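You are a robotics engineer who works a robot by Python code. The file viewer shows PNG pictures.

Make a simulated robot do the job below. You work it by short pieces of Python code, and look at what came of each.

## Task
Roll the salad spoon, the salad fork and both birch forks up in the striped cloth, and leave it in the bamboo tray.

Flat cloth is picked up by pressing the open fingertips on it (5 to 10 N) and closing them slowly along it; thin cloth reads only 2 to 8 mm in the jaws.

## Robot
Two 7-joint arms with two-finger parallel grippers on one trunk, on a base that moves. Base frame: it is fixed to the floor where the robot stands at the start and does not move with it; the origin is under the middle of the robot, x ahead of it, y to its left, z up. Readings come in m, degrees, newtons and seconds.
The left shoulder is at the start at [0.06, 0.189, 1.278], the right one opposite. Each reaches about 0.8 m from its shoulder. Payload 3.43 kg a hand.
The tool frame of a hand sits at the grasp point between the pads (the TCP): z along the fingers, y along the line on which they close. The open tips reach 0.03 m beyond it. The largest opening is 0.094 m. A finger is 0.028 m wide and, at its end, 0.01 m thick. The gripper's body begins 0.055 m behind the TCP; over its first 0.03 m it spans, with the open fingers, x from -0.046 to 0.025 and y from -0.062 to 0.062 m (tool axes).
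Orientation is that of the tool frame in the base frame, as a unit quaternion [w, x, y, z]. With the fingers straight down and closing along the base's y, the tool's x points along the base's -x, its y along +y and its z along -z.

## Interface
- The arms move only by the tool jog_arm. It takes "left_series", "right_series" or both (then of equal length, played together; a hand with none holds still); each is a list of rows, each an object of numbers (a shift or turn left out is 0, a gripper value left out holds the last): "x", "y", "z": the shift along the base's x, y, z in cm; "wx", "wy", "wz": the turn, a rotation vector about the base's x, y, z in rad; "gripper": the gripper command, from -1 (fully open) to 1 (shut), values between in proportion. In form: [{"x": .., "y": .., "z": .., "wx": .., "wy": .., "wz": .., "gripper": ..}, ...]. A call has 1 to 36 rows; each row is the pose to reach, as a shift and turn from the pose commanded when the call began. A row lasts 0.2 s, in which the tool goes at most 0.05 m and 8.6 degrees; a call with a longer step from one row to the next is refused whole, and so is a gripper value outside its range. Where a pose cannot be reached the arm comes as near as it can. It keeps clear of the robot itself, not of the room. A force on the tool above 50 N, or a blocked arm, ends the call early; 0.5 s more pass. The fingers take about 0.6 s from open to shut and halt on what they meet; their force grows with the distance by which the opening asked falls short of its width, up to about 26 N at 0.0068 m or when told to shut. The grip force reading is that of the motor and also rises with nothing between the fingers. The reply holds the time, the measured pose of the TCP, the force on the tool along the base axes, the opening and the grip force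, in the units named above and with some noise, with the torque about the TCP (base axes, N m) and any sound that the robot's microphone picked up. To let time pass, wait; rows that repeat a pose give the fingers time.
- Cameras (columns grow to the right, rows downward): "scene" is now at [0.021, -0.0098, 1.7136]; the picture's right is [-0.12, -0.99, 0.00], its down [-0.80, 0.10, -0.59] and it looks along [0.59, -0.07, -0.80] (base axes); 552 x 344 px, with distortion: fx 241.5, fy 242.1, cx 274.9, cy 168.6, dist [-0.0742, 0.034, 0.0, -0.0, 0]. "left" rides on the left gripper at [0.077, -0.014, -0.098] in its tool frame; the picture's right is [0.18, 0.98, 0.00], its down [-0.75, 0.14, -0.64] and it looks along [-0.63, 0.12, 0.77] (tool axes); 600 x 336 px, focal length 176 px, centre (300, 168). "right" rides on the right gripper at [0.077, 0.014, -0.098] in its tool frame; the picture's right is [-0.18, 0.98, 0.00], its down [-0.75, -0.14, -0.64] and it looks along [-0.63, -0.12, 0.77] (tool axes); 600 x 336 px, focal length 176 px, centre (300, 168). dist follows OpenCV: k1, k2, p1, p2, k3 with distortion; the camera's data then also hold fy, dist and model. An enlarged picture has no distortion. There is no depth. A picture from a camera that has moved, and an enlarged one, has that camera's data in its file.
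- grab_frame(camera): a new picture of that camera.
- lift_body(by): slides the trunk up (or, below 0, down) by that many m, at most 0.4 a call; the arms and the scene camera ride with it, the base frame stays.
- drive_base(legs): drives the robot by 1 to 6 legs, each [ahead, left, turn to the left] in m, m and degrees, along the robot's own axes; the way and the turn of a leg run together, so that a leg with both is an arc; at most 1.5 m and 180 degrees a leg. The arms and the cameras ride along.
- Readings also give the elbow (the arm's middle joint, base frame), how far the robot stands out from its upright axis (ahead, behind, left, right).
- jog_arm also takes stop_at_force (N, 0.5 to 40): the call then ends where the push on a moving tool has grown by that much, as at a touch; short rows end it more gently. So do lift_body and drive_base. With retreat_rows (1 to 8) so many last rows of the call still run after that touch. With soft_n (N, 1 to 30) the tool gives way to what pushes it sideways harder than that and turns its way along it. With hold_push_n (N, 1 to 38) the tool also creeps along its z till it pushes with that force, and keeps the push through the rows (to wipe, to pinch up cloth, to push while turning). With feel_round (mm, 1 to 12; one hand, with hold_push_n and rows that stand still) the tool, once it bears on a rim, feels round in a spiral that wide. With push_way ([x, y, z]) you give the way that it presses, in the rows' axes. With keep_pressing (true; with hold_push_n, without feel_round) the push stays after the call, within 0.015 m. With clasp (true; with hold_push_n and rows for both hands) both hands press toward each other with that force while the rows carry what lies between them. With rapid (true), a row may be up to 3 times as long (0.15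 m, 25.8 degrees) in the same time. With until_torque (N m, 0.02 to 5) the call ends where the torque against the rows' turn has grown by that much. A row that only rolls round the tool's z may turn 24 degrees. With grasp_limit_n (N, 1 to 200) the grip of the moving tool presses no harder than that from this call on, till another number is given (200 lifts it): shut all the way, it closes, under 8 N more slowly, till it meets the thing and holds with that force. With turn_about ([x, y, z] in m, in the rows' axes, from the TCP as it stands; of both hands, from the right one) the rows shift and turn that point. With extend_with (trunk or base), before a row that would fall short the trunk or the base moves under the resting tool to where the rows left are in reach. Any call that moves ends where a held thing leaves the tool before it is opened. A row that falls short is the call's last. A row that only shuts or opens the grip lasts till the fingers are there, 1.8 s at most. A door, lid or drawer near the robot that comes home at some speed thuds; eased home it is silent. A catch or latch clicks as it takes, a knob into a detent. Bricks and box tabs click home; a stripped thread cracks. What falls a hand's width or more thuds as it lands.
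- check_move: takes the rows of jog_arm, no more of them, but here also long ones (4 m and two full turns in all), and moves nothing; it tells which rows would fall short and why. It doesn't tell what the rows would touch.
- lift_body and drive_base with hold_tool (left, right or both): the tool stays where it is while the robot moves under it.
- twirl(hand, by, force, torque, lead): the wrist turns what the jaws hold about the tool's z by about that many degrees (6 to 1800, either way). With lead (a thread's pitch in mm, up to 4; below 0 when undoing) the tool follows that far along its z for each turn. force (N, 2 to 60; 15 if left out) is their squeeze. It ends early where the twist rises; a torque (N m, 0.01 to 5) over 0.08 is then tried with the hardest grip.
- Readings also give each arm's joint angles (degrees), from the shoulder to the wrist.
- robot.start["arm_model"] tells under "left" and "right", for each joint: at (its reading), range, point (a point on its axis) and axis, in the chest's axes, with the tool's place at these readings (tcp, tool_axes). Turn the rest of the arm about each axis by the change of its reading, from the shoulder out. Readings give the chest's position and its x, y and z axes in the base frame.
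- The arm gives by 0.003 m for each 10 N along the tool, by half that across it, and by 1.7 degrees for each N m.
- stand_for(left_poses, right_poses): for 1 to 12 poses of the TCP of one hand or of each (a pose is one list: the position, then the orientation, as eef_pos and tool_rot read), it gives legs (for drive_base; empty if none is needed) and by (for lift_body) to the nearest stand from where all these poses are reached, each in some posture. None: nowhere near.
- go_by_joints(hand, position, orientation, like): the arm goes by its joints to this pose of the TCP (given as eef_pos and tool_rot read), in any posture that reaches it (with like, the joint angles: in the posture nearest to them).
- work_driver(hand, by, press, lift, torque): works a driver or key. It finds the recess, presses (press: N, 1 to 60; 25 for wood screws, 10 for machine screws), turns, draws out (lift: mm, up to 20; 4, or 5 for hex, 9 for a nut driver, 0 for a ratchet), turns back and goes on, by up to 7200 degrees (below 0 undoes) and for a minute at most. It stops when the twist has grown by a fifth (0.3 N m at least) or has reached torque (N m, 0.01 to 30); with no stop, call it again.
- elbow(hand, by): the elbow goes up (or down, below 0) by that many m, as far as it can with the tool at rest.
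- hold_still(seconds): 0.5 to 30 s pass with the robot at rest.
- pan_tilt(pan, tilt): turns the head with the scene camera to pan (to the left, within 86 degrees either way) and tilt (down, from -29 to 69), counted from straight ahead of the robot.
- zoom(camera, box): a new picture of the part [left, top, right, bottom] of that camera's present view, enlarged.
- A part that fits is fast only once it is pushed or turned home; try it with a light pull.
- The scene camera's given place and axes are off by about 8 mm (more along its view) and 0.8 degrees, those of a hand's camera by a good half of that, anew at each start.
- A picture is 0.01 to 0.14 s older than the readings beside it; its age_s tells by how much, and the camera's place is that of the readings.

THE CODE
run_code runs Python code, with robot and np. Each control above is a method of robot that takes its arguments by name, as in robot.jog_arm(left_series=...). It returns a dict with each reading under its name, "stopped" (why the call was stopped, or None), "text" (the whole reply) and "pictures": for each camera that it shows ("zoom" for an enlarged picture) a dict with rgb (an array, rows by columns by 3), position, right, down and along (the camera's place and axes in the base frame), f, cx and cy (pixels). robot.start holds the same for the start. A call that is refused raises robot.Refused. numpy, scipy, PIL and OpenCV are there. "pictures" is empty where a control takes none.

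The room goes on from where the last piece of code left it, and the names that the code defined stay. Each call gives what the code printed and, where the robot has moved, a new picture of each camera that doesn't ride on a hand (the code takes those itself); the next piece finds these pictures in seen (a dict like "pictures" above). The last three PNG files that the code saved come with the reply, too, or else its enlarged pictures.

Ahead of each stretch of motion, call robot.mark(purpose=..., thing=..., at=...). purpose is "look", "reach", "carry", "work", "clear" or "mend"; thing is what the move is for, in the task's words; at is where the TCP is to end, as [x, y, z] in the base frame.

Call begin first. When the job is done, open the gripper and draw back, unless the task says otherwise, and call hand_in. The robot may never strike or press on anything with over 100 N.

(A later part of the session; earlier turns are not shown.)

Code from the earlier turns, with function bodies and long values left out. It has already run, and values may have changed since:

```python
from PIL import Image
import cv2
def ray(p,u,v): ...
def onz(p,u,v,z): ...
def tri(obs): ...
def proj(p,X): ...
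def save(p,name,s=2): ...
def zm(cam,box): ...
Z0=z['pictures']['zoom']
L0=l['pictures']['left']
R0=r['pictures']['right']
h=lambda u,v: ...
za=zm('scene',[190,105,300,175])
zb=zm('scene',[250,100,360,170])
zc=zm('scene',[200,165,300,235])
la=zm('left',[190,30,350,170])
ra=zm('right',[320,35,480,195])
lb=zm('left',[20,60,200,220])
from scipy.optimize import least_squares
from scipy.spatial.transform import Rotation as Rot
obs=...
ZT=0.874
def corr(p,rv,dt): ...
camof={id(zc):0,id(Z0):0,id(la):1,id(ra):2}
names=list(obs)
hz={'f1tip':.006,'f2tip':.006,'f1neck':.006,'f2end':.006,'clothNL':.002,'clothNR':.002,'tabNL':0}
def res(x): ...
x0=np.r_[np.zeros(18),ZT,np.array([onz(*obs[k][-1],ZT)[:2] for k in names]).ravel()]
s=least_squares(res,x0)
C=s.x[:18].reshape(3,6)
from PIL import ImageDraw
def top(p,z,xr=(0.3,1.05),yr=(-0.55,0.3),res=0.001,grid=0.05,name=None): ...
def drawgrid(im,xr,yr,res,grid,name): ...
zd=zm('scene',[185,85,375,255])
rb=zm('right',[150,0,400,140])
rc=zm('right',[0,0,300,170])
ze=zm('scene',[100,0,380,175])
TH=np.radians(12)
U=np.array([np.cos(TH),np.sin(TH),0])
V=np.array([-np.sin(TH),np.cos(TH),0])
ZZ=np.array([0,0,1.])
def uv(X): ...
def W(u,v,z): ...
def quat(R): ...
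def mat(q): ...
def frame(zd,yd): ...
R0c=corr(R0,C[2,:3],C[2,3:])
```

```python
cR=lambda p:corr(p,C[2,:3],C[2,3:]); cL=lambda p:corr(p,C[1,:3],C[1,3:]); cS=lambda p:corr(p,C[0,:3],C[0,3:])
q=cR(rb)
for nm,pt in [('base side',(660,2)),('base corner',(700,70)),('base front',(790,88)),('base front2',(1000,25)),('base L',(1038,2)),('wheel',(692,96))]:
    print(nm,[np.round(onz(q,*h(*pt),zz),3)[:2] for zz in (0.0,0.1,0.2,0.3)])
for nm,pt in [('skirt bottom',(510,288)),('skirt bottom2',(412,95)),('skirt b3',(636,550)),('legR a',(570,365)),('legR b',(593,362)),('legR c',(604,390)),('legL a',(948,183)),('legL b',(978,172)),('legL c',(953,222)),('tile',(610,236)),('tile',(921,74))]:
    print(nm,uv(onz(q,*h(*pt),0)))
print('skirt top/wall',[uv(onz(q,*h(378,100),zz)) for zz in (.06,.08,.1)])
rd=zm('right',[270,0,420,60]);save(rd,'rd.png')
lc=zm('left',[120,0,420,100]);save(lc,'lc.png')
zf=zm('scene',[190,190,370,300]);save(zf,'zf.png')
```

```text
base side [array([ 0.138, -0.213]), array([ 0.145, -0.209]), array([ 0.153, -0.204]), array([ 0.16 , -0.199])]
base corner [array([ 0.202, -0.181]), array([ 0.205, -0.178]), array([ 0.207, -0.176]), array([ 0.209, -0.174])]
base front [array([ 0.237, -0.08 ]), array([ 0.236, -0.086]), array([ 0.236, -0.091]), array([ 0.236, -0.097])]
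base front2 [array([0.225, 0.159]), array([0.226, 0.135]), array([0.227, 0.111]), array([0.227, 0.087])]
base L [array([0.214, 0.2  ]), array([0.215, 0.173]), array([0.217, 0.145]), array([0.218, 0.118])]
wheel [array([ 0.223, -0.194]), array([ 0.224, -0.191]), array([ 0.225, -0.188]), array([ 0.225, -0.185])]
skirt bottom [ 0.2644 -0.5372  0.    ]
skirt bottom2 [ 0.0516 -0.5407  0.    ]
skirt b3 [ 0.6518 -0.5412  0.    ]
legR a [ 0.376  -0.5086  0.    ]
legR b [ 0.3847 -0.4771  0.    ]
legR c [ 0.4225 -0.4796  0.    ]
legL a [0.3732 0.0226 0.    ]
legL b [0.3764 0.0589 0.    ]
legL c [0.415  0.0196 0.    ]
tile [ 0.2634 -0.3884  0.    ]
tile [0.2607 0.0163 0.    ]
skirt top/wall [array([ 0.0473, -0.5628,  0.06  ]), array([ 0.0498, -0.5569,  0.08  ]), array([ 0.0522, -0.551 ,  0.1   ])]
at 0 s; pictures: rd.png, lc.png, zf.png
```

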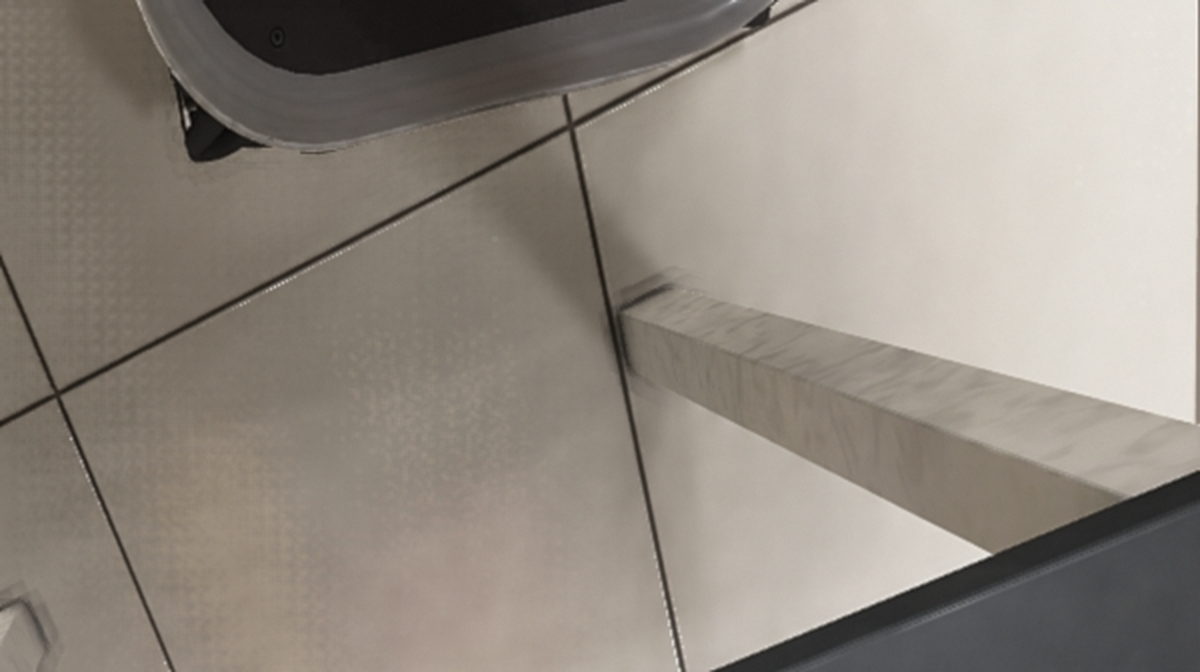

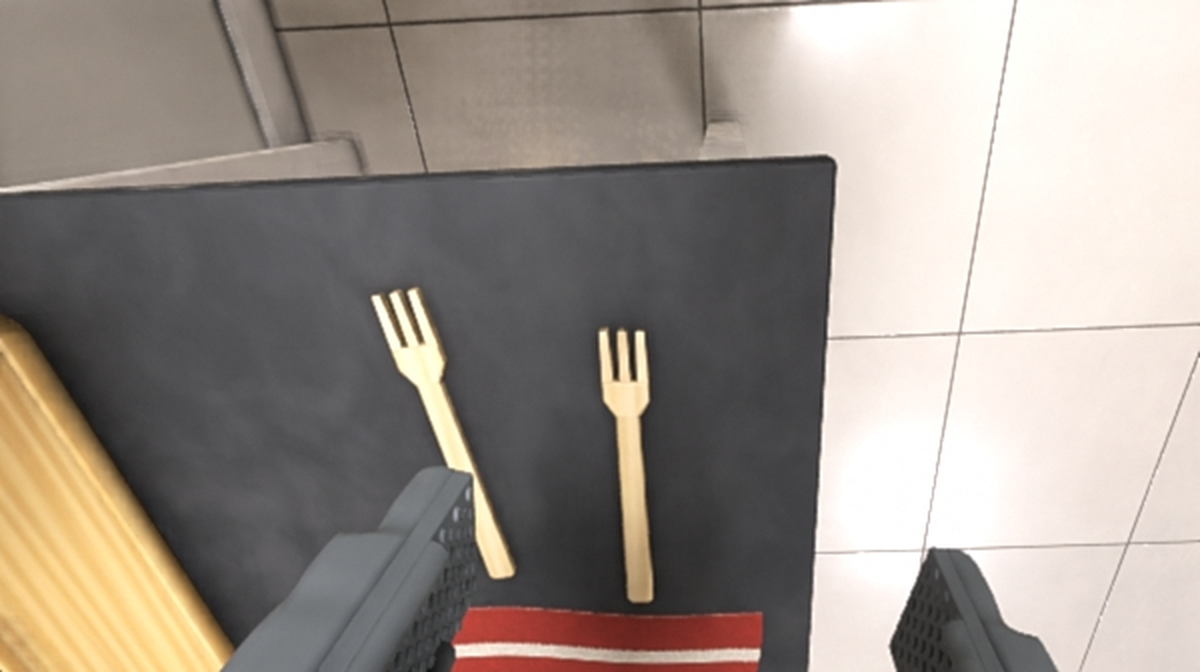

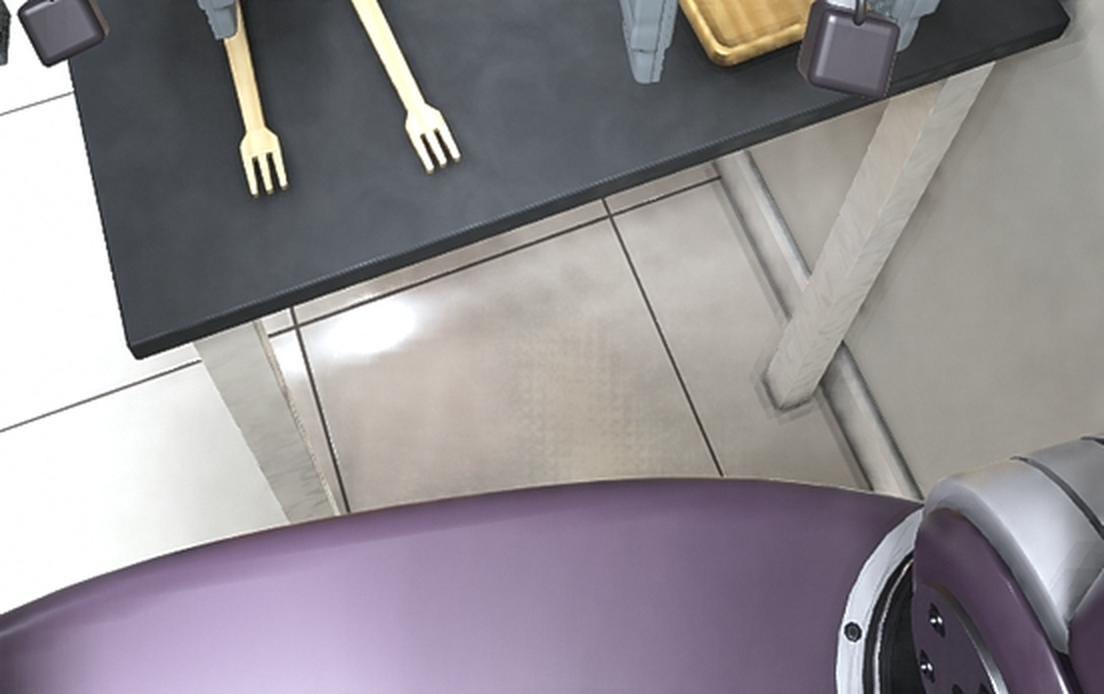

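```python
AM=robot.start['arm_model']
def rotm(a,t):
    a=np.array(a,float);a/=np.linalg.norm(a);K=np.array([[0,-a[2],a[1]],[a[2],0,-a[0]],[-a[1],a[0],0]])
    return np.eye(3)+np.sin(t)*K+(1-np.cos(t))*K@K
def fk(hand,q,full=False):
    m=AM[hand];R=np.eye(3);p=np.zeros(3);pts=[];axs=[]
    for i in range(7):
        pt=np.array(m['point'][i]);pts.append(R@pt+p);axs.append(R@np.array(m['axis'][i]))
        Ri=rotm(m['axis'][i],np.radians(q[i]-m['at'][i]));p=p+R@(pt-Ri@pt);R=R@Ri
    T=R@np.array(m['tcp'])+p;Rt=R@np.array(m['tool_axes']).T
    return (T,Rt,np.array(pts),np.array(axs)) if full else (T,Rt)
def ik(hand,P,R,q0,margin=2,it=120):
    lim=np.array(AM[hand]['range']);lo=lim[:,0]+margin;hi=lim[:,1]-margin;q=np.clip(np.array(q0,float),lo,hi)
    for k in range(it):
        T,Rt,pts,axs=fk(hand,q,True)
        e=np.r_[P-T,.2*Rot.from_matrix(R@Rt.T).as_rotvec()]
        if np.linalg.norm(e)<2e-4:break
        J=np.vstack([np.cross(axs,T-pts).T,.2*axs.T]);act=np.ones(7)
        for _ in range(3):
            Ja=J*act;dq=np.degrees(Ja.T@np.linalg.solve(Ja@Ja.T+1e-4*np.eye(6),e))
            bad=((q<=lo)&(dq<0))|((q>=hi)&(dq>0))
            if not bad.any():break
            act[bad]=0
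        dq*=min(1,12/max(abs(dq).max(),1e-9));q=np.clip(q+dq,lo,hi)
    return q,np.linalg.norm(e)
def rollR(side,th,al,F=np.array([1.,0,0]),Lf=np.array([0,1.,0])):
    # th: fingers forward, al: wrist leans outward; camera outward
    th,al=np.radians(th),np.radians(al);s=1 if side=='left' else -1
    d=np.sin(th)*F-np.cos(th)*ZZ
    zt=np.cos(al)*d-np.sin(al)*s*Lf; xt=np.cos(al)*s*Lf+np.sin(al)*d
    return np.stack([xt,np.cross(zt,xt),zt],1)
for ch in (1.2,1.276,1.38):
  for al in (0,12,25):
    print('chest',ch,'al',al)
    for side,s in (('left',1),):
      for seed in ([-15,40,30,70,0,40,-70],[-15,40,30,70,120,-60,60],[-15,40,30,70,-120,-60,-60]):
        q=seed;out=[]
        for th in range(-30,101,10):
            q,e=ik(side,np.array([.46,s*.06,.90-ch]),rollR(side,th,al),q)
            out.append('%d:%s'%(th,('%d/%d/%d'%(q[4],q[5],q[6])) if e<1e-3 else 'x'))
        print('  ',' '.join(out))
print('post',uv(onz(cL(L0),*h(1015,190),0)),'cabinet',uv(onz(cL(L0),*h(1050,228),0)),uv(onz(cL(L0),*h(860,465),0)))
```

```text
chest 1.2 al 0
   -30:x -20:x -10:4/38/-77 0:0/22/-72 10:-27/6/-43 20:-75/7/5 30:-88/11/19 40:-134/22/66 50:-144/37/79 60:-147/52/84 70:x 80:x 90:x 100:x
   -30:x -20:x -10:x 0:x 10:151/-6/137 20:119/-8/170 30:x 40:x 50:x 60:x 70:x 80:x 90:x 100:x
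   -30:x -20:x -10:x 0:x 10:x 20:-145/12/76 30:-155/29/89 40:-157/45/93 50:-153/53/92 60:-147/53/84 70:x 80:x 90:x 100:x
chest 1.2 al 12
   -30:x -20:19/51/-92 -10:23/35/-98 0:35/20/-111 10:85/9/-161 20:x 30:x 40:x 50:3/-67/-78 60:6/-83/-80 70:8/-96/-81 80:11/-108/-82 90:x 100:x
   -30:x -20:x -10:x 0:x 10:x 20:157/17/125 30:162/12/121 40:x 50:x 60:x 70:x 80:x 90:x 100:x
   -30:-161/-68/91 -20:-160/-52/88 -10:-157/-37/83 0:-149/-23/73 10:-127/-11/51 20:-108/-7/32 30:-30/-7/-45 40:-1/-23/-75 50:4/-39/-81 60:7/-55/-83 70:9/-69/-85 80:10/-81/-87 90:11/-92/-89 100:10/-100/-91
chest 1.2 al 25
   -30:x -20:34/51/-107 -10:43/39/-120 0:62/28/-142 10:x 20:x 30:x 40:x 50:x 60:x 70:x 80:x 90:-15/-113/-96 100:-15/-113/-98
   -30:x -20:x -10:x 0:x 10:x 20:128/29/144 30:147/41/123 40:155/53/112 50:157/53/110 60:x 70:x 80:x 90:x 100:x
   -30:-150/-66/82 -20:-146/-53/73 -10:-138/-41/62 0:-124/-30/45 10:-102/-24/20 20:-79/-22/-4 30:-60/-24/-25 40:-39/-31/-48 50:-25/-44/-64 60:-19/-58/-74 70:-15/-71/-81 80:-14/-82/-86 90:-13/-91/-90 100:-14/-99/-94
chest 1.276 al 0
   -30:x -20:6/50/-79 -10:5/33/-78 0:0/16/-72 10:-44/4/-26 20:-64/7/-5 30:-115/12/46 40:-141/26/75 50:-147/41/83 60:x 70:x 80:x 90:x 100:x
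   -30:x -20:x -10:x 0:x 10:119/-3/170 20:119/-8/170 30:x 40:x 50:x 60:x 70:x 80:x 90:x 100:x
   -30:x -20:x -10:x 0:x 10:-92/3/21 20:-156/17/87 30:-159/34/93 40:-158/50/96 50:-153/53/92 60:x 70:x 80:x 90:x 100:x
chest 1.276 al 12
   -30:x -20:20/47/-94 -10:27/31/-102 0:46/16/-122 10:x 20:x 30:x 40:x 50:3/-70/-78 60:6/-84/-80 70:8/-96/-81 80:11/-106/-82 90:x 100:x
   -30:x -20:x -10:x 0:x 10:119/10/163 20:161/21/121 30:162/12/121 40:x 50:x 60:x 70:x 80:x 90:x 100:x
   -30:-161/-66/91 -20:-159/-49/86 -10:-154/-33/79 0:-141/-19/65 10:-115/-10/39 20:-100/-6/23 30:-16/-13/-59 40:0/-28/-75 50:4/-43/-80 60:7/-57/-83 70:9/-69/-85 80:10/-80/-87 90:11/-89/-90 100:10/-96/-92
chest 1.276 al 25
   -30:x -20:36/49/-110 -10:47/36/-125 0:70/26/-151 10:87/23/-170 20:87/22/-170 30:x 40:x 50:x 60:x 70:x 80:x 90:-13/-85/-88 100:-14/-92/-92
   -30:x -20:x -10:x 0:x 10:107/24/168 20:135/32/137 30:149/45/119 40:x 50:x 60:x 70:x 80:x 90:x 100:x
   -30:-149/-65/81 -20:-144/-50/71 -10:-134/-38/57 0:-117/-28/37 10:-93/-23/10 20:-71/-23/-12 30:-53/-26/-32 40:-34/-35/-53 50:-24/-48/-67 60:-18/-60/-75 70:-15/-70/-80 80:-14/-80/-85 90:-13/-88/-89 100:-14/-95/-93
chest 1.38 al 0
   -30:x -20:6/52/-79 -10:5/32/-78 0:0/14/-72 10:-38/5/-32 20:-56/8/-13 30:-104/11/35 40:x 50:-142/36/77 60:-145/49/81 70:x 80:x 90:x 100:x
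   -30:x -20:x -10:x 0:x 10:119/-3/170 20:119/-8/170 30:x 40:x 50:x 60:x 70:x 80:x 90:x 100:x
   -30:x -20:x -10:x 0:x 10:-129/4/58 20:-158/20/90 30:-160/35/94 40:-158/50/96 50:-153/53/92 60:-147/53/84 70:x 80:x 90:x 100:x
chest 1.38 al 12
   -30:x -20:20/49/-93 -10:27/30/-102 0:50/15/-127 10:x 20:x 30:x 40:x 50:3/-68/-78 60:6/-79/-80 70:8/-89/-82 80:10/-97/-84 90:11/-102/-87 100:10/-104/-91
   -30:x -20:x -10:x 0:x 10:129/12/153 20:x 30:x 40:x 50:x 60:x 70:x 80:x 90:x 100:x
   -30:x -20:-159/-49/86 -10:-152/-30/77 0:-130/-15/54 10:-91/-9/15 20:-76/-6/0 30:x 40:-1/-26/-75 50:4/-38/-81 60:7/-50/-84 70:9/-62/-87 80:11/-73/-89 90:11/-82/-91 100:10/-88/-94
chest 1.38 al 25
   -30:x -20:35/51/-108 -10:47/36/-124 0:70/26/-151 10:87/23/-170 20:87/22/-170 30:x 40:x 50:x 60:x 70:x 80:x 90:-14/-82/-88 100:-14/-88/-91
   -30:x -20:x -10:x 0:x 10:110/25/164 20:136/33/135 30:149/45/119 40:155/53/112 50:157/53/110 60:159/53/107 70:x 80:x 90:x 100:x
   -30:-151/-73/85 -20:-145/-52/72 -10:-134/-37/57 0:-115/-27/35 10:-91/-23/9 20:-70/-23/-13 30:-53/-26/-31 40:-38/-31/-48 50:-27/-41/-62 60:-20/-53/-72 70:-16/-64/-78 80:-14/-73/-83 90:-14/-82/-88 100:-14/-88/-91
post [0.7606 1.4611 0.    ] cabinet [0.9015 1.6907 0.    ] [2.5471 1.7362 0.    ]
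at 0 s; pictures: none, as the robot has not moved
```

```python
robot.mark(purpose='reach',thing='salad fork',at=[float(a) for a in W(.665,-.508,.88)])
r=robot.drive_base(legs=[[0.135,-0.10,12]])
print(r['text'])
ST=r
R1=robot.grab_frame(camera='right')['pictures']['right'];L1=robot.grab_frame(camera='left')['pictures']['left']
save(R1,'r.png');save(L1,'l.png')
S1=zm('scene',[240,90,440,250]);save(S1,'s.png')
```

```text
clock: 1.3
left_eef_pos: [0.5069, 0.1135, 1.1353]
left_tool_rot: [-0.002, -0.105, 0.994, 0.001]
left_ft_force: [0.9, -0.5, 0.3]
left_wrist_torque: [0.05, 0.05, 0.0]
left_grip_width: 0.0941
left_grasp_force: 0.2
left_joint angles: [-11.0, 14.9, 17.8, 112.8, 0.1, 34.4, 10.9]
left_elbow: [0.3198, 0.1115, 1.5466]
right_eef_pos: [0.4856, -0.1816, 1.1995]
right_tool_rot: [-0.002, -0.104, 0.995, 0.001]
right_ft_force: [0.5, -0.2, -0.2]
right_wrist_torque: [0.01, 0.05, 0.02]
right_grip_width: 0.0941
right_grasp_force: 0.1
right_joint angles: [-6.7, -2.8, 9.8, 132.3, -0.1, 40.7, 6.7]
right_elbow: [0.2873, -0.2435, 1.5908]
trunk travel left (down, up): [-0.85, 0.14]
robot x, y, heading: [0.1422, -0.0889, 12.1]
stands out: [0.448, 0.246, 0.267, 0.265]
chest position: [0.1519, -0.0895, 1.2779]
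chest axes: [[0.9778, 0.2093, -0.0063], [-0.2093, 0.9778, 0.0033], [0.0069, -0.0019, 1.0]]
head pan, tilt: [-6.9, 53.5]
at 1 s; pictures: scene, r.png, l.png, s.png
```

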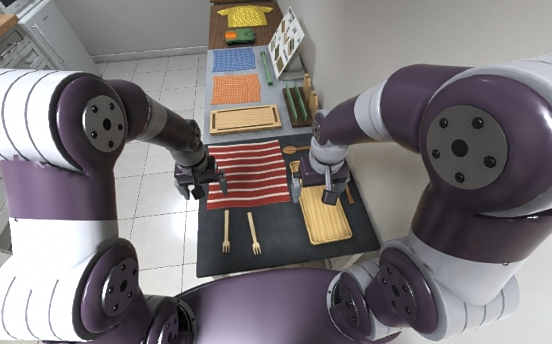

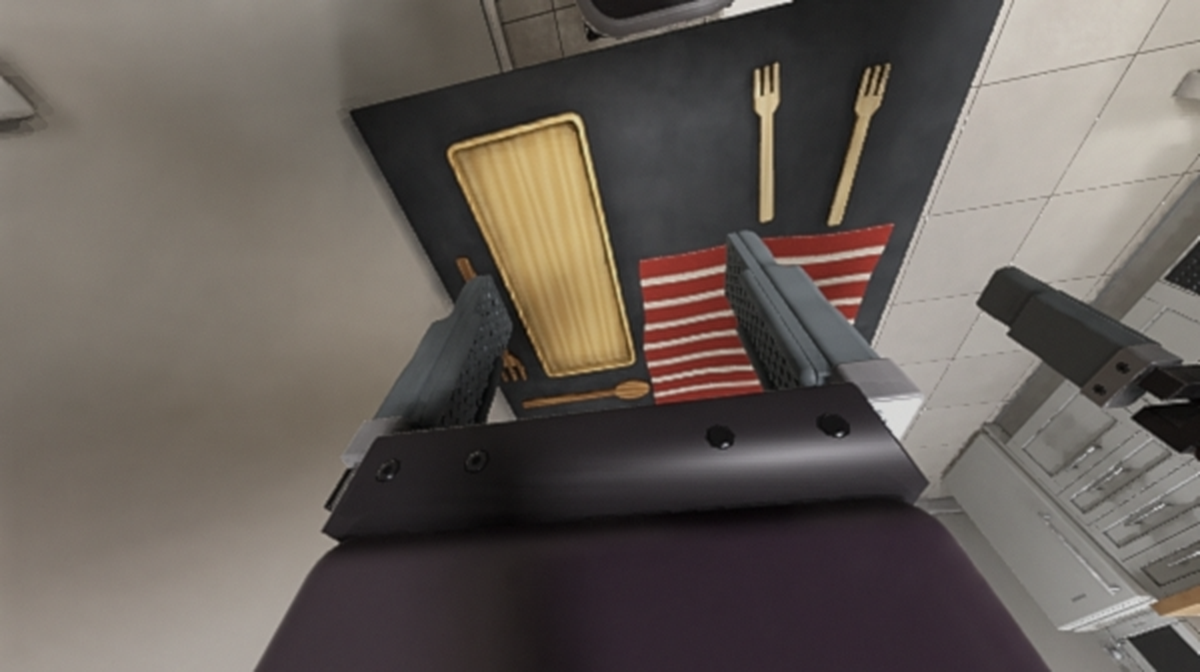

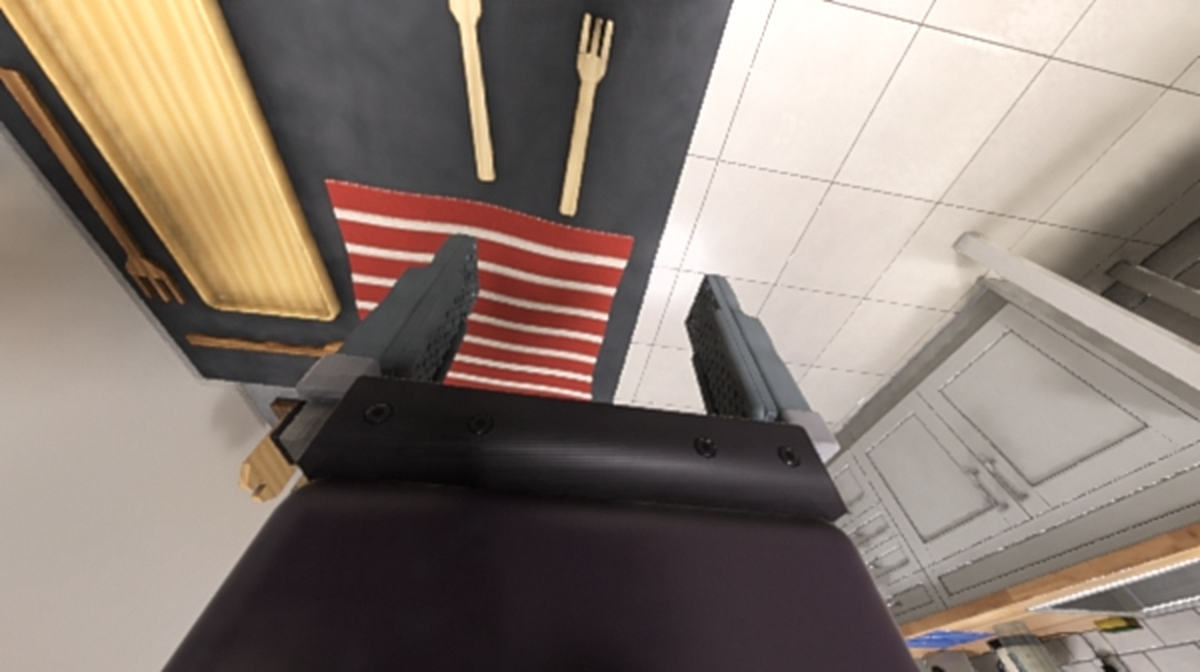

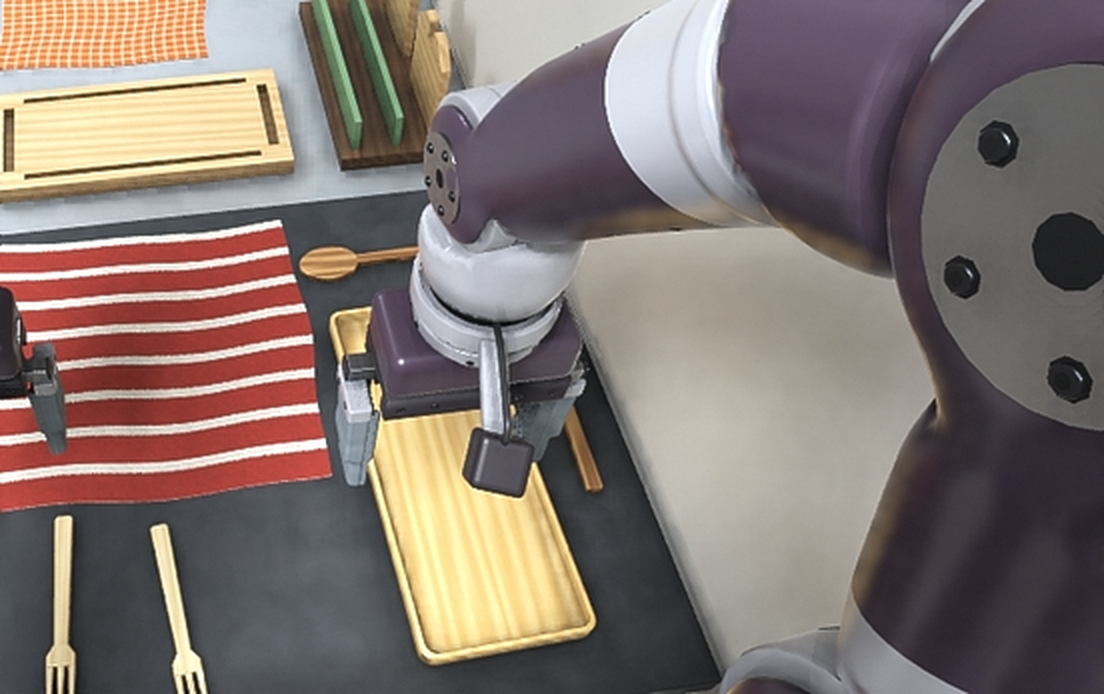

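```python
r1a=zm('right',[300,20,470,140]); l1a=zm('left',[150,0,340,130]); s1a=zm('scene',[195,185,305,265])
save(r1a,'a.png');save(l1a,'b.png');save(s1a,'c.png')
for q in (R1,r1a,L1,l1a,S1,s1a): print(q['position'],q['along'])
```

```text
[ 0.4073 -0.1827  1.2969] [ 0.6371  0.0167 -0.7707]
[ 0.4073 -0.1827  1.2969] [ 0.6371  0.0167 -0.7707]
[0.4358 0.0851 1.2325] [ 0.5872  0.2492 -0.7701]
[0.4358 0.0851 1.2325] [ 0.5872  0.2492 -0.7701]
[ 0.1759 -0.0961  1.7134] [ 0.5869  0.0554 -0.8078]
[ 0.1759 -0.0961  1.7134] [ 0.5869  0.0554 -0.8078]
at 1 s; pictures: a.png, b.png, c.png
```

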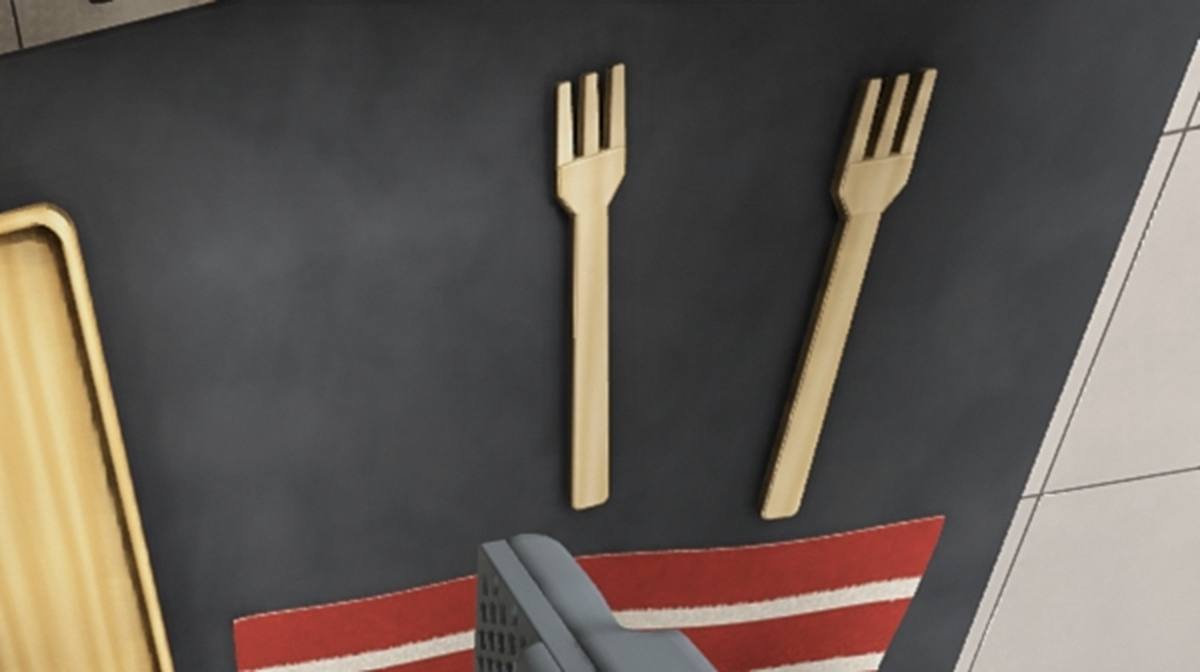

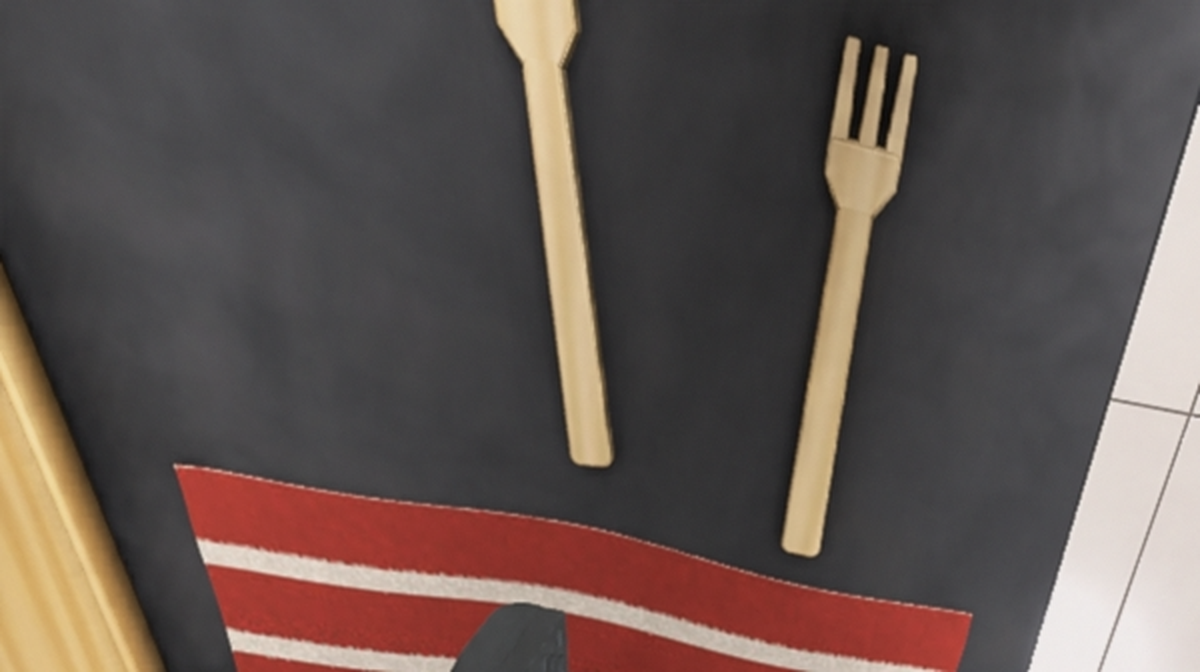

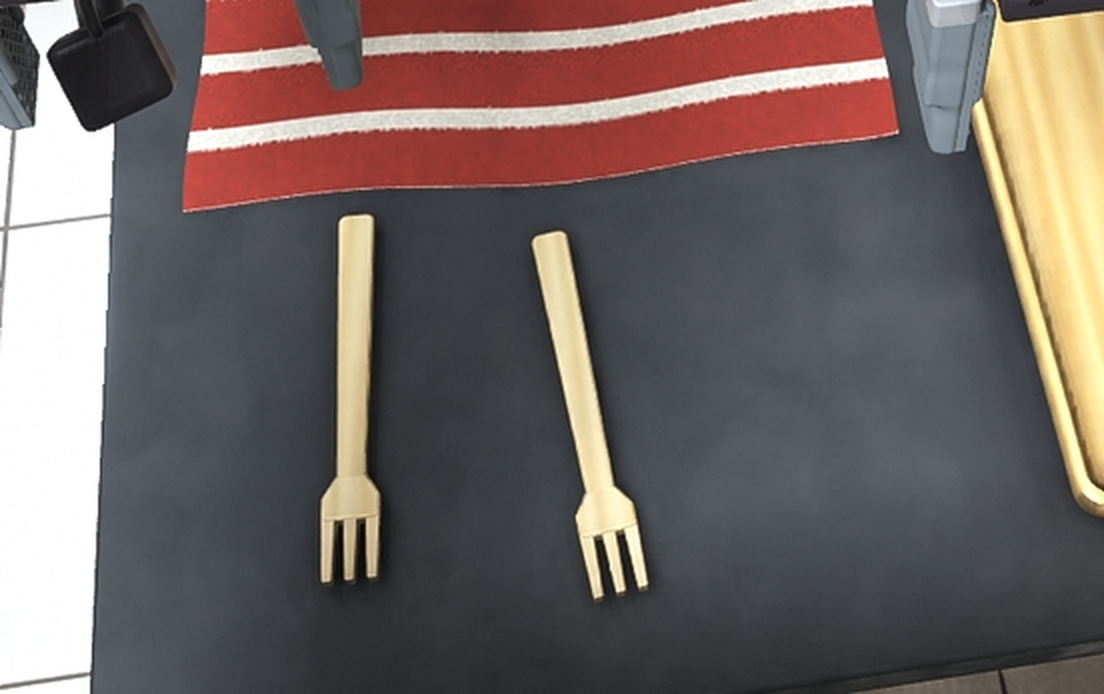

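```python
r1b=zm('right',[165,40,345,215]); l1b=zm('left',[0,20,190,200]); s1b=zm('scene',[300,170,400,260])
save(r1b,'a.png');save(l1b,'b.png');save(s1b,'c.png')
```

```text
at 1 s; pictures: a.png, b.png, c.png
```

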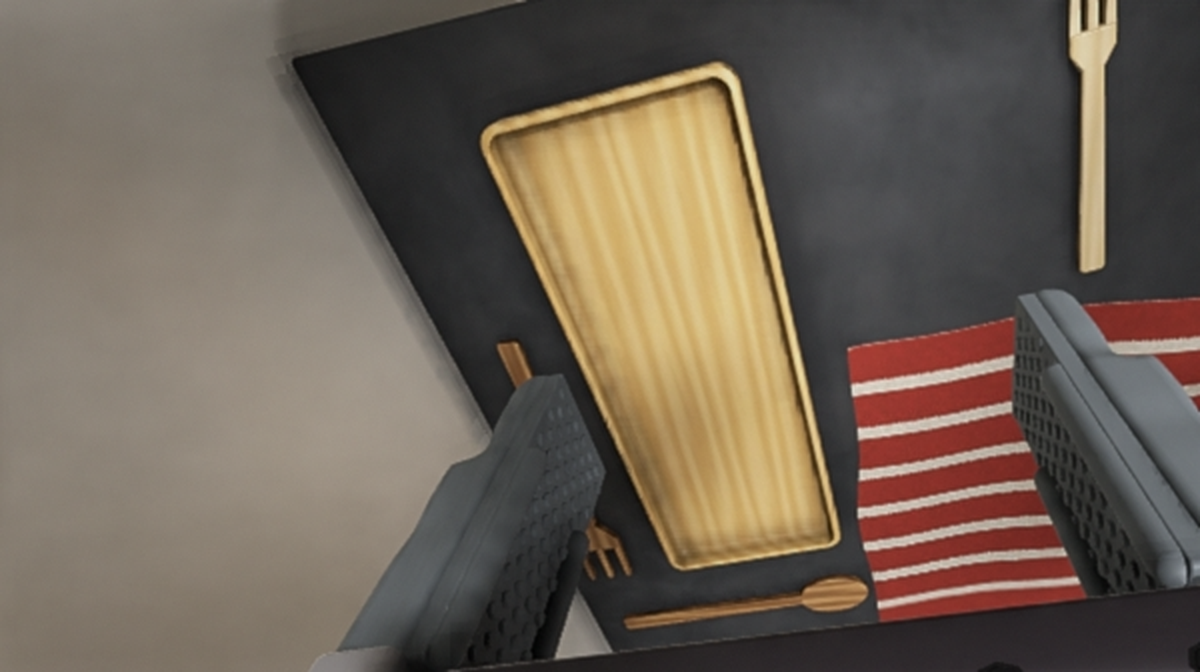

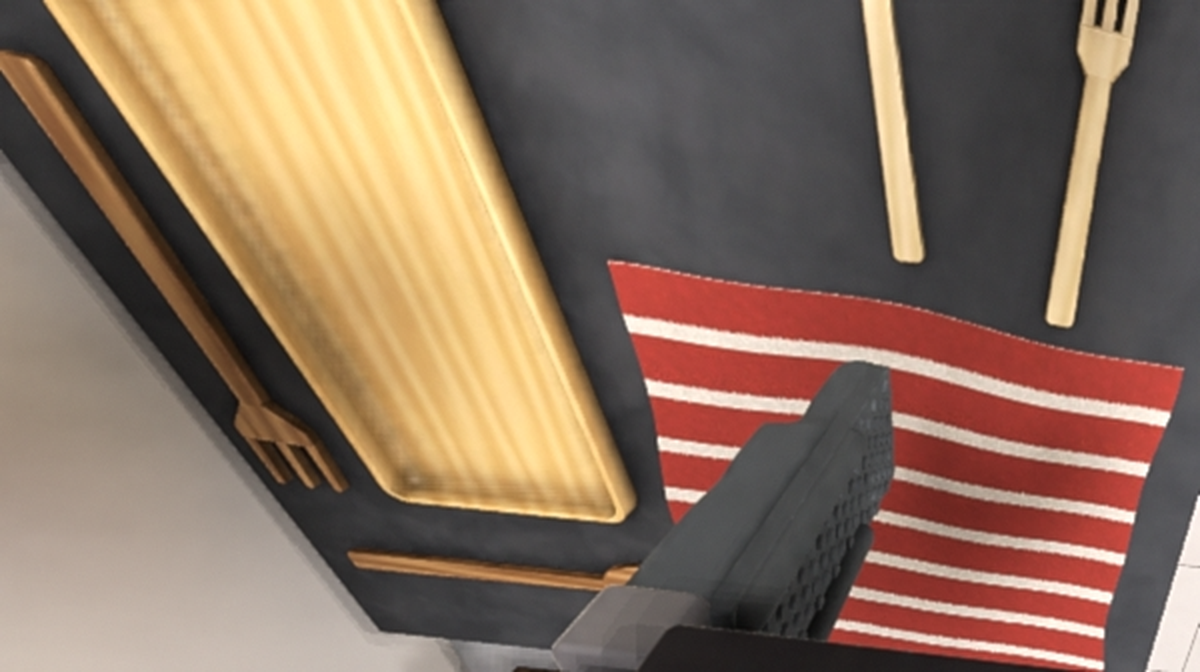

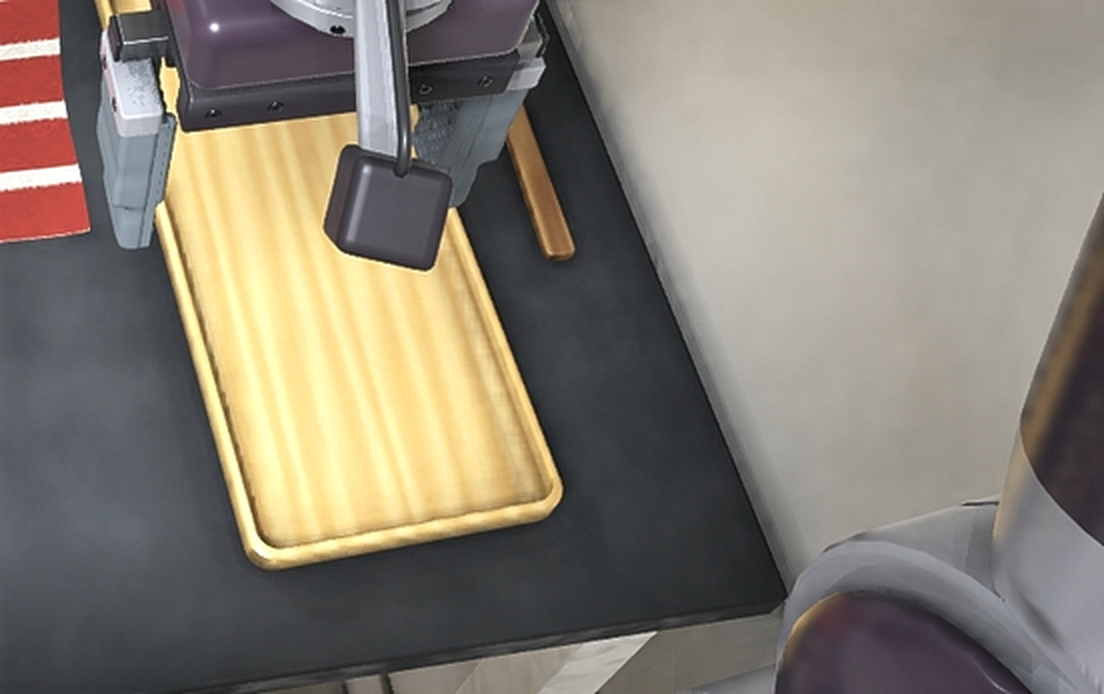

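```python
CAM={}
def reg(cam,stand,*ps):
    for p in ps: CAM[id(p)]=(cam,stand)
reg(0,0,zc,Z0,za,zb,zd,zf);reg(1,0,la,lb,L0,lc);reg(2,0,ra,R0,rb,rc)
reg(0,1,s1a,s1b,S1);reg(1,1,l1a,l1b,L1);reg(2,1,r1a,r1b,R1)
H=lambda p,u,v:(p,*h(u,v))
obs={
 'f1tip':[H(zc,388,544),H(la,627,252),H(ra,647,257),H(r1a,903,76),H(l1a,882,48),H(s1a,349,577)],
 'f2tip':[H(zc,675,501),H(la,354,208),H(ra,451,294),H(r1a,591,75),H(s1a,621,589)],
 'f1neck':[H(zc,365,443),H(la,633,357),H(r1a,865,213),H(l1a,854,213),H(s1a,351,476)],
 'f1end':[H(la,648,578),H(r1a,781,518),H(l1a,800,555),H(s1a,356,215)],
 'f2end':[H(zc,519,178),H(la,483,549),H(r1a,590,507),H(l1a,591,466),H(s1a,549,233)],
 'clothNL':[H(zc,118,229),H(la,795,591),H(ra,758,457),H(r1a,945,516),H(l1a,973,614),H(s1a,183,212)],
 'clothNR':[H(zc,858,25),H(ra,301,584),H(r1a,233,620),H(l1a,174,464),H(s1a,899,133)],
 'tabNL':[(Z0,154,318),H(la,882,50),H(ra,859,49)],
 'tabNR':[H(r1b,293,59),H(s1b,786,597),H(zf,1069,18)],
 'spoonend':[H(zb,584,159),H(r1b,626,625),H(l1b,348,557)],
 'sfend':[H(r1b,507,344),H(s1b,561,254),H(lb,346,344)],
 'sftine':[H(r1b,610,577),H(l1b,309,487),H(lb,586,602)],
}
hz={'f1tip':'b','f2tip':'b','f1neck':'b','f1end':'b','f2end':'b','clothNL':.002,'clothNR':.002,'tabNL':0,'tabNR':0,'spoonend':'s','sfend':'s','sftine':'t'}
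def bundle(obs,hz,nst=2,zfix=None):
    names=list(obs)
    def cam(p,x):
        c,s=CAM[id(p)];Cc=x[:18].reshape(3,6)[c];q=corr(p,Cc[:3],Cc[3:])
        if s>0:
            o=x[22+3*(s-1):25+3*(s-1)];Rz=rotm(ZZ,o[2])
            for k in('right','down','along'):q[k]=Rz@q[k]
            q['position']=Rz@q['position']+np.r_[o[:2],0]
        return q
    n0=22+3*(nst-1)
    def res(x):
        zt=x[18];P=x[n0:].reshape(-1,2);r=[];hh={'b':x[19],'s':x[20],'t':x[21]}
        for i,k in enumerate(names):
            X=np.r_[P[i],zt+hh.get(hz[k],hz[k])]
            for p,u,v in obs[k]:
                w,_=proj(cam(p,x),X); r+=list((w[0]-[u,v])/0.8)
        Cc=x[:18].reshape(3,6)
        for j,s in enumerate([1,.55,.55]):
            r+=list(Cc[j,:3]/(np.radians(.6)*s))+list(Cc[j,3:]/(.006*s))
        r+=list((x[19:22]-[.006,.008,.008])/.004)+list(x[22:n0]/.003)
        if zfix: r.append((zt-zfix)/.0005)
        return np.array(r)
    x0=np.r_[np.zeros(18),.85,.006,.008,.008,np.zeros(n0-22),np.array([onz(*obs[k][-1],.85)[:2] for k in names]).ravel()]
    s=least_squares(res,x0);cov=np.linalg.inv(s.jac.T@s.jac)
    print('cost',s.cost,len(s.fun),'zt',s.x[18:22],np.sqrt(np.diag(cov))[18:22],'stands',s.x[22:n0])
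    print(np.round(np.degrees(s.x[:18].reshape(3,6)[:,:3]),2),np.round(s.x[:18].reshape(3,6)[:,3:],4))
    for k,P in zip(names,s.x[n0:].reshape(-1,2)):print(k,uv(np.r_[P,0])[:2])
    return s
s=bundle(obs,hz);print(np.round(s.fun,1))
```

```text
cost 31.51870045885576 126 zt [0.84512722 0.00851588 0.00761954 0.0049463 ] [0.00504133 0.00089771 0.00188148 0.00237191] stands [ 1.21441399e-03  2.39996210e-06 -2.66385687e-03]
[[-0.5   0.95  0.68]
 [ 0.06 -0.17  0.18]
 [ 0.4  -0.19 -0.54]] [[ 0.0035  0.0027  0.0096]
 [ 0.0073  0.0003 -0.0029]
 [-0.0055  0.0025  0.0018]]
f1tip [ 0.4263 -0.0042]
f2tip [ 0.4061 -0.1129]
f1neck [ 0.4691 -0.0059]
f1end [ 0.5891 -0.0105]
f2end [ 0.5684 -0.0964]
clothNL [0.6049 0.0685]
clothNR [ 0.5997 -0.2625]
tabNL [0.3607 0.0976]
tabNR [ 0.3649 -0.5527]
spoonend [ 0.8604 -0.5164]
sfend [ 0.5496 -0.5037]
sftine [ 0.7955 -0.5112]
[ 1.1 -1.3  0.2  0.9  0.9 -0.1  0.3 -0.4  0.1 -0.1  0.   1.   0.5 -1.4
 -0.3 -0.2  0.4  0.7  0.4 -0.1 -0.6  1.1  1.3  1.2  1.  -0.6 -0.4  1.1
  0.6  0.  -0.1 -0.4  1.5 -0.1 -1.1 -0.1 -0.6 -0.3 -0.6 -0.   0.1  0.2
  0.6 -0.1 -0.4  0.  -0.6 -0.2 -0.7 -0.4  0.4  0.4  0.3  0.4  0.3  0.
  0.3 -0.3 -1.1  0.3 -0.5 -0.1  0.4 -0.1 -0.2 -0.3 -0.2  0.2 -0.  -0.1
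 -0.7 -0.1 -1.2 -0.4 -0.6  0.4 -0.2 -0.9 -0.4  0.7 -0.6 -0.3  0.7  1.3
 -0.2  0.   0.1 -1.  -0.5  0.8 -0.1  0.1 -0.1 -0.7  0.1 -1.   0.2 -0.2
 -1.1 -0.2  1.3  0.3 -0.8  1.6  1.1  0.6  0.5  1.6  0.2 -0.5  0.5  2.2
  0.1 -0.9  1.2 -0.6 -1.6 -1.7  0.8  0.5  0.6 -0.1 -0.8  0.4  0.  -0.9]
at 1 s; pictures: none, as the robot has not moved
```

```python
C=s.x[:18].reshape(3,6);ZT=0.847
def state():
    return robot.check_move(right_series=[{'x':0}])
def pose(r,hand): return np.array(r[hand+'_eef_pos']),mat(r[hand+'_tool_rot'])
P,R=pose(ST,'right')
def intool(p,u,v,axis,val,P,R):
    o,d=ray(p,*h(u,v));o=R.T@(o-P);d=R.T@d
    return np.round(o+d*(val-o[axis])/d[axis],4)
for nm,pt,ax,val in [('plate L',(322,533),0,.025),('plate R',(928,483),0,.025),('plate L top',(377,437),0,.025),('plate R top',(853,384),0,.025),('tipA',(490,277),2,.03),('tipA2',(512,325),2,.03),('tipB',(727,237),2,.03),('tipB2',(724,290),2,.03),('tipBo',(750,232),2,.03)]:
    print(nm,intool(cR(R1),*pt,ax,val,P,R))
q=cS(s1b)
for nm,pt in [('plate L',(183,130)),('plate R',(515,92)),('box L',(180,80)),('finger L',(112,120)),('tip L',(150,245))]:
    print(nm,intool(q,*pt,0,.025,P,R),intool(q,*pt,0,.014,P,R))
sg=zm('scene',[285,130,365,210]);save(sg,'a.png')
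print([uv(onz(cR(r1b),*h(*pt),ZT)) for pt in [(293,59),(490,425),(580,595)]],[uv(onz(cL(l1b),*h(*pt),ZT)) for pt in [(2,152),(378,629)]])
a=top(cL(l1b),ZT+.008,xr=(.55,1.0),yr=(-.5,-.1),res=.0006,name='b.png')
```

```text
plate L [ 0.025  -0.0442 -0.0746]
plate R [ 0.025   0.043  -0.0738]
plate L top [ 0.025  -0.0444 -0.057 ]
plate R top [ 0.025   0.0428 -0.0565]
tipA [ 0.0113 -0.0495  0.03  ]
tipA2 [-0.0141 -0.0489  0.03  ]
tipB [0.0122 0.0454 0.03  ]
tipB2 [-0.0115  0.0453  0.03  ]
tipBo [0.0127 0.0538 0.03  ]
plate L [ 0.025   0.0471 -0.0616] [ 0.014   0.043  -0.0429]
plate R [ 0.025  -0.0507 -0.0613] [ 0.014  -0.059  -0.0426]
box L [ 0.025   0.0507 -0.0884] [ 0.014   0.0467 -0.0708]
finger L [ 0.025   0.0683 -0.0716] [ 0.014   0.0651 -0.0533]
tip L [0.025  0.0509 0.0067] [0.014  0.0469 0.0284]
[array([ 0.3648, -0.5496,  0.847 ]), array([ 0.6162, -0.548 ,  0.847 ]), array([ 0.8183, -0.5482,  0.847 ])] [array([ 0.5984, -0.5448,  0.847 ]), array([ 0.9486, -0.5389,  0.847 ])]
at 1 s; pictures: a.png, b.png
```

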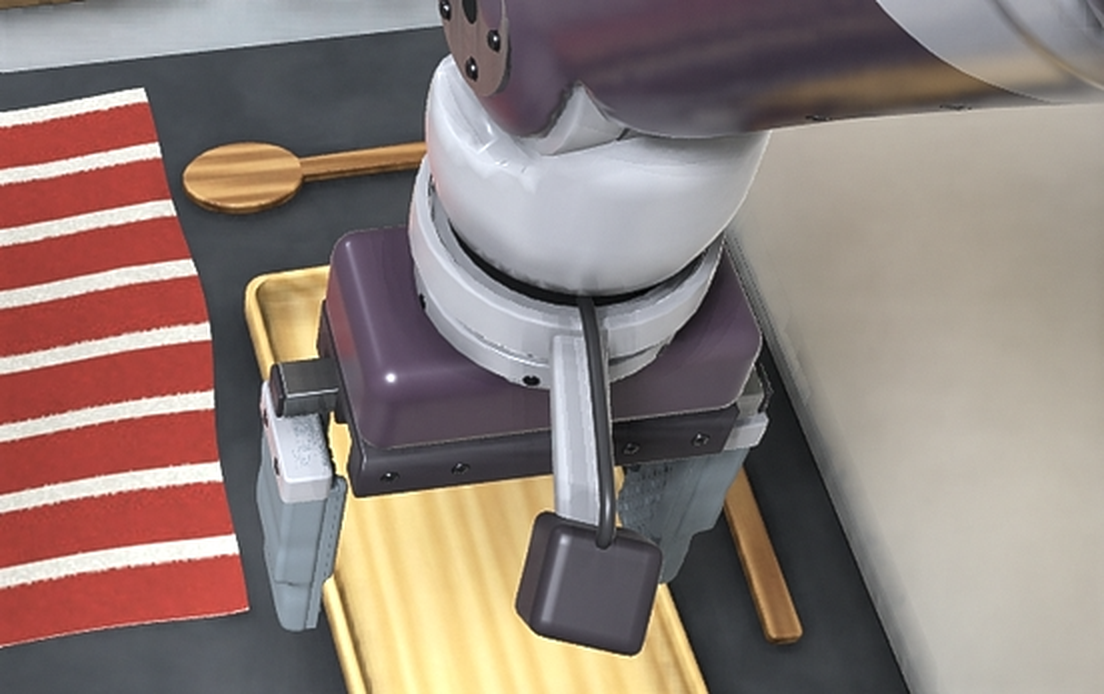

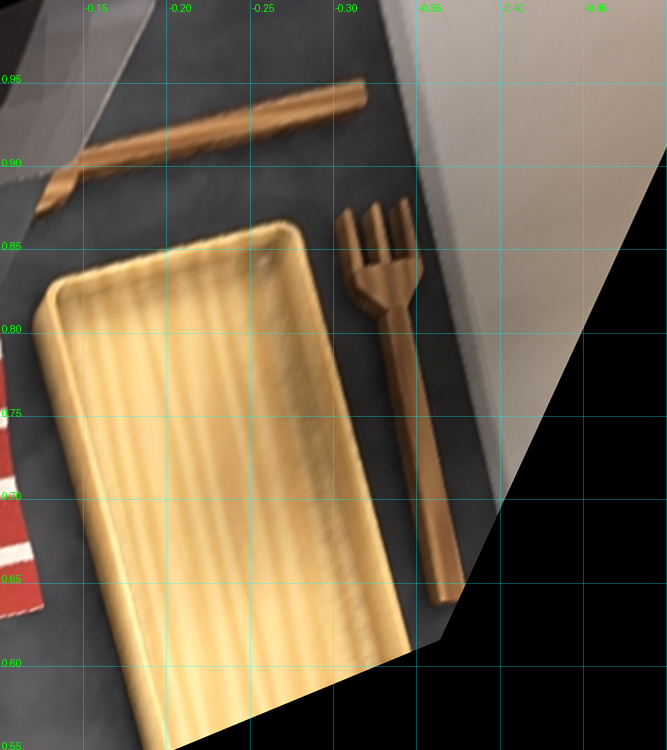

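```python
from scipy.spatial.transform import Slerp
from scipy.interpolate import PchipInterpolator
def now():
    return robot.grab_frame(camera='scene')
def G(w): return float(np.clip(1-2*w/0.094,-1,1))
def short(r):
    out=['t=%.1f stopped=%s'%(r['clock'],r['stopped'])]
    for hd in('left','right'):
        out.append('%s uvz=%s F=%s T=%s w=%.4f gf=%.1f q=%s'%(hd,uv(np.array(r[hd+'_eef_pos'])),r[hd+'_ft_force'],r[hd+'_wrist_torque'],r[hd+'_grip_width'],r[hd+'_grasp_force'],np.round(r[hd+'_joint angles']).astype(int).tolist()))
    ex=[l for l in r['text'].split('\n') if not any(l.startswith(k) for k in('clock','left_','right_','trunk','robot x','stands','chest','head'))]
    print('\n'.join(out+ex))
def mkrows(P0,R0,poses):
    rows=[]
    for P,R,g in poses:
        d=(P-P0)*100;w=Rot.from_matrix(R@R0.T).as_rotvec()
        row=dict(x=float(d[0]),y=float(d[1]),z=float(d[2]),wx=float(w[0]),wy=float(w[1]),wz=float(w[2]))
        if g is not None: row['gripper']=float(g)
        rows.append(row)
    return rows
def path(P0,R0,wps,n=None,vmax=.04,wmax=7.0,g0=None,ease=.6):
    # smooth path through waypoints (P,R,g)
    Ps=[P0]+[w[0] for w in wps];Rs=[R0]+[w[1] for w in wps];gs=[g0]+[w[2] for w in wps]
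    seg=[max(np.linalg.norm(Ps[i+1]-Ps[i])/vmax,np.degrees(Rot.from_matrix(Rs[i+1]@Rs[i].T).magnitude())/wmax,.05) for i in range(len(wps))]
    t=np.r_[0,np.cumsum(seg)];f=PchipInterpolator(t,np.array(Ps));sl=Slerp(t,Rot.from_matrix(np.array(Rs)))
    auto=n is None
    if auto:n=max(2,int(np.ceil(t[-1]*1.15)))
    while True:
        a=np.arange(1,n+1)/n;ts=np.clip(((1-ease)*a+ease*(3*a*a-2*a**3))*t[-1],0,t[-1]);out=[]
        for x in ts:
            k=min(np.searchsorted(t,x-1e-9),len(wps));ga,gb=gs[k-1],gs[k]
            g=gb if (ga is None or gb is None) else ga+(gb-ga)*(x-t[k-1])/(t[k]-t[k-1])
            out.append((f(x),sl(x).as_matrix(),g))
        pp=[(P0,R0)]+[o[:2] for o in out]
        ok=all(np.linalg.norm(pp[i+1][0]-pp[i][0])<.049 and np.degrees(Rot.from_matrix(pp[i+1][1]@pp[i][1].T).magnitude())<8.4 for i in range(n))
        if ok or not auto:return out
        n+=1
def plan(hand,wps,r=None,**k):
    r=r or now();P0,R0=pose(r,hand)
    return mkrows(P0,R0,path(P0,R0,wps,g0=G(r[hand+'_grip_width']),**k))
def grab(cam): return robot.grab_frame(camera=cam)['pictures'][cam]
t=np.radians(10)
fdir=W(.7955-.5496,-.5112+.5037,0);fdir/=np.linalg.norm(fdir);fl=np.cross(ZZ,fdir)
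Rsf=frame(-np.cos(t)*ZZ-np.sin(t)*fl,fl)
tip=W(.665,-.507,ZT)
Psf=tip-0.03*Rsf[:,2]
hov=Psf-0.075*Rsf[:,2]
rows=plan('right',[(hov+W(-.03,.04,.09),Rsf,G(.05)),(hov,Rsf,G(.036))])
c=robot.check_move(right_series=rows+mkrows(*pose(now(),'right'),[(Psf,Rsf,None)]));print(len(rows),c['text'][:600])
```

```text
Traceback (most recent call last):
  File "code15", line 48, in <module>
    rows=plan('right',[(hov+W(-.03,.04,.09),Rsf,G(.05)),(hov,Rsf,G(.036))])
  File "code15", line 39, in plan
    r=r or now();P0,R0=pose(r,hand)
                       ~~~~^^^^^^^^
  File "code14", line 5, in pose
    def pose(r,hand): return np.array(r[hand+'_eef_pos']),mat(r[hand+'_tool_rot'])
                                      ~^^^^^^^^^^^^^^^^^
KeyError: 'right_eef_pos'
at 1 s; pictures: none, as the robot has not moved
```

```python
print(robot.grab_frame(camera='scene').keys())
def now(): return ST
def jog(**k):
    global ST
    ST=robot.jog_arm(**k);short(ST);return ST
rows=plan('right',[(hov+W(-.03,.04,.09),Rsf,G(.05)),(hov,Rsf,G(.036))])
c=robot.check_move(right_series=rows+mkrows(*pose(now(),'right'),[(Psf,Rsf,None)]));print(len(rows),c.keys(),c['text'][:900])
```

```text
dict_keys(['stopped', 'text', 'taken', 'pictures'])
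12 dict_keys(['stopped', 'text', 'every row is in reach', 'pictures']) every row is in reach
at 1 s; pictures: scene
```

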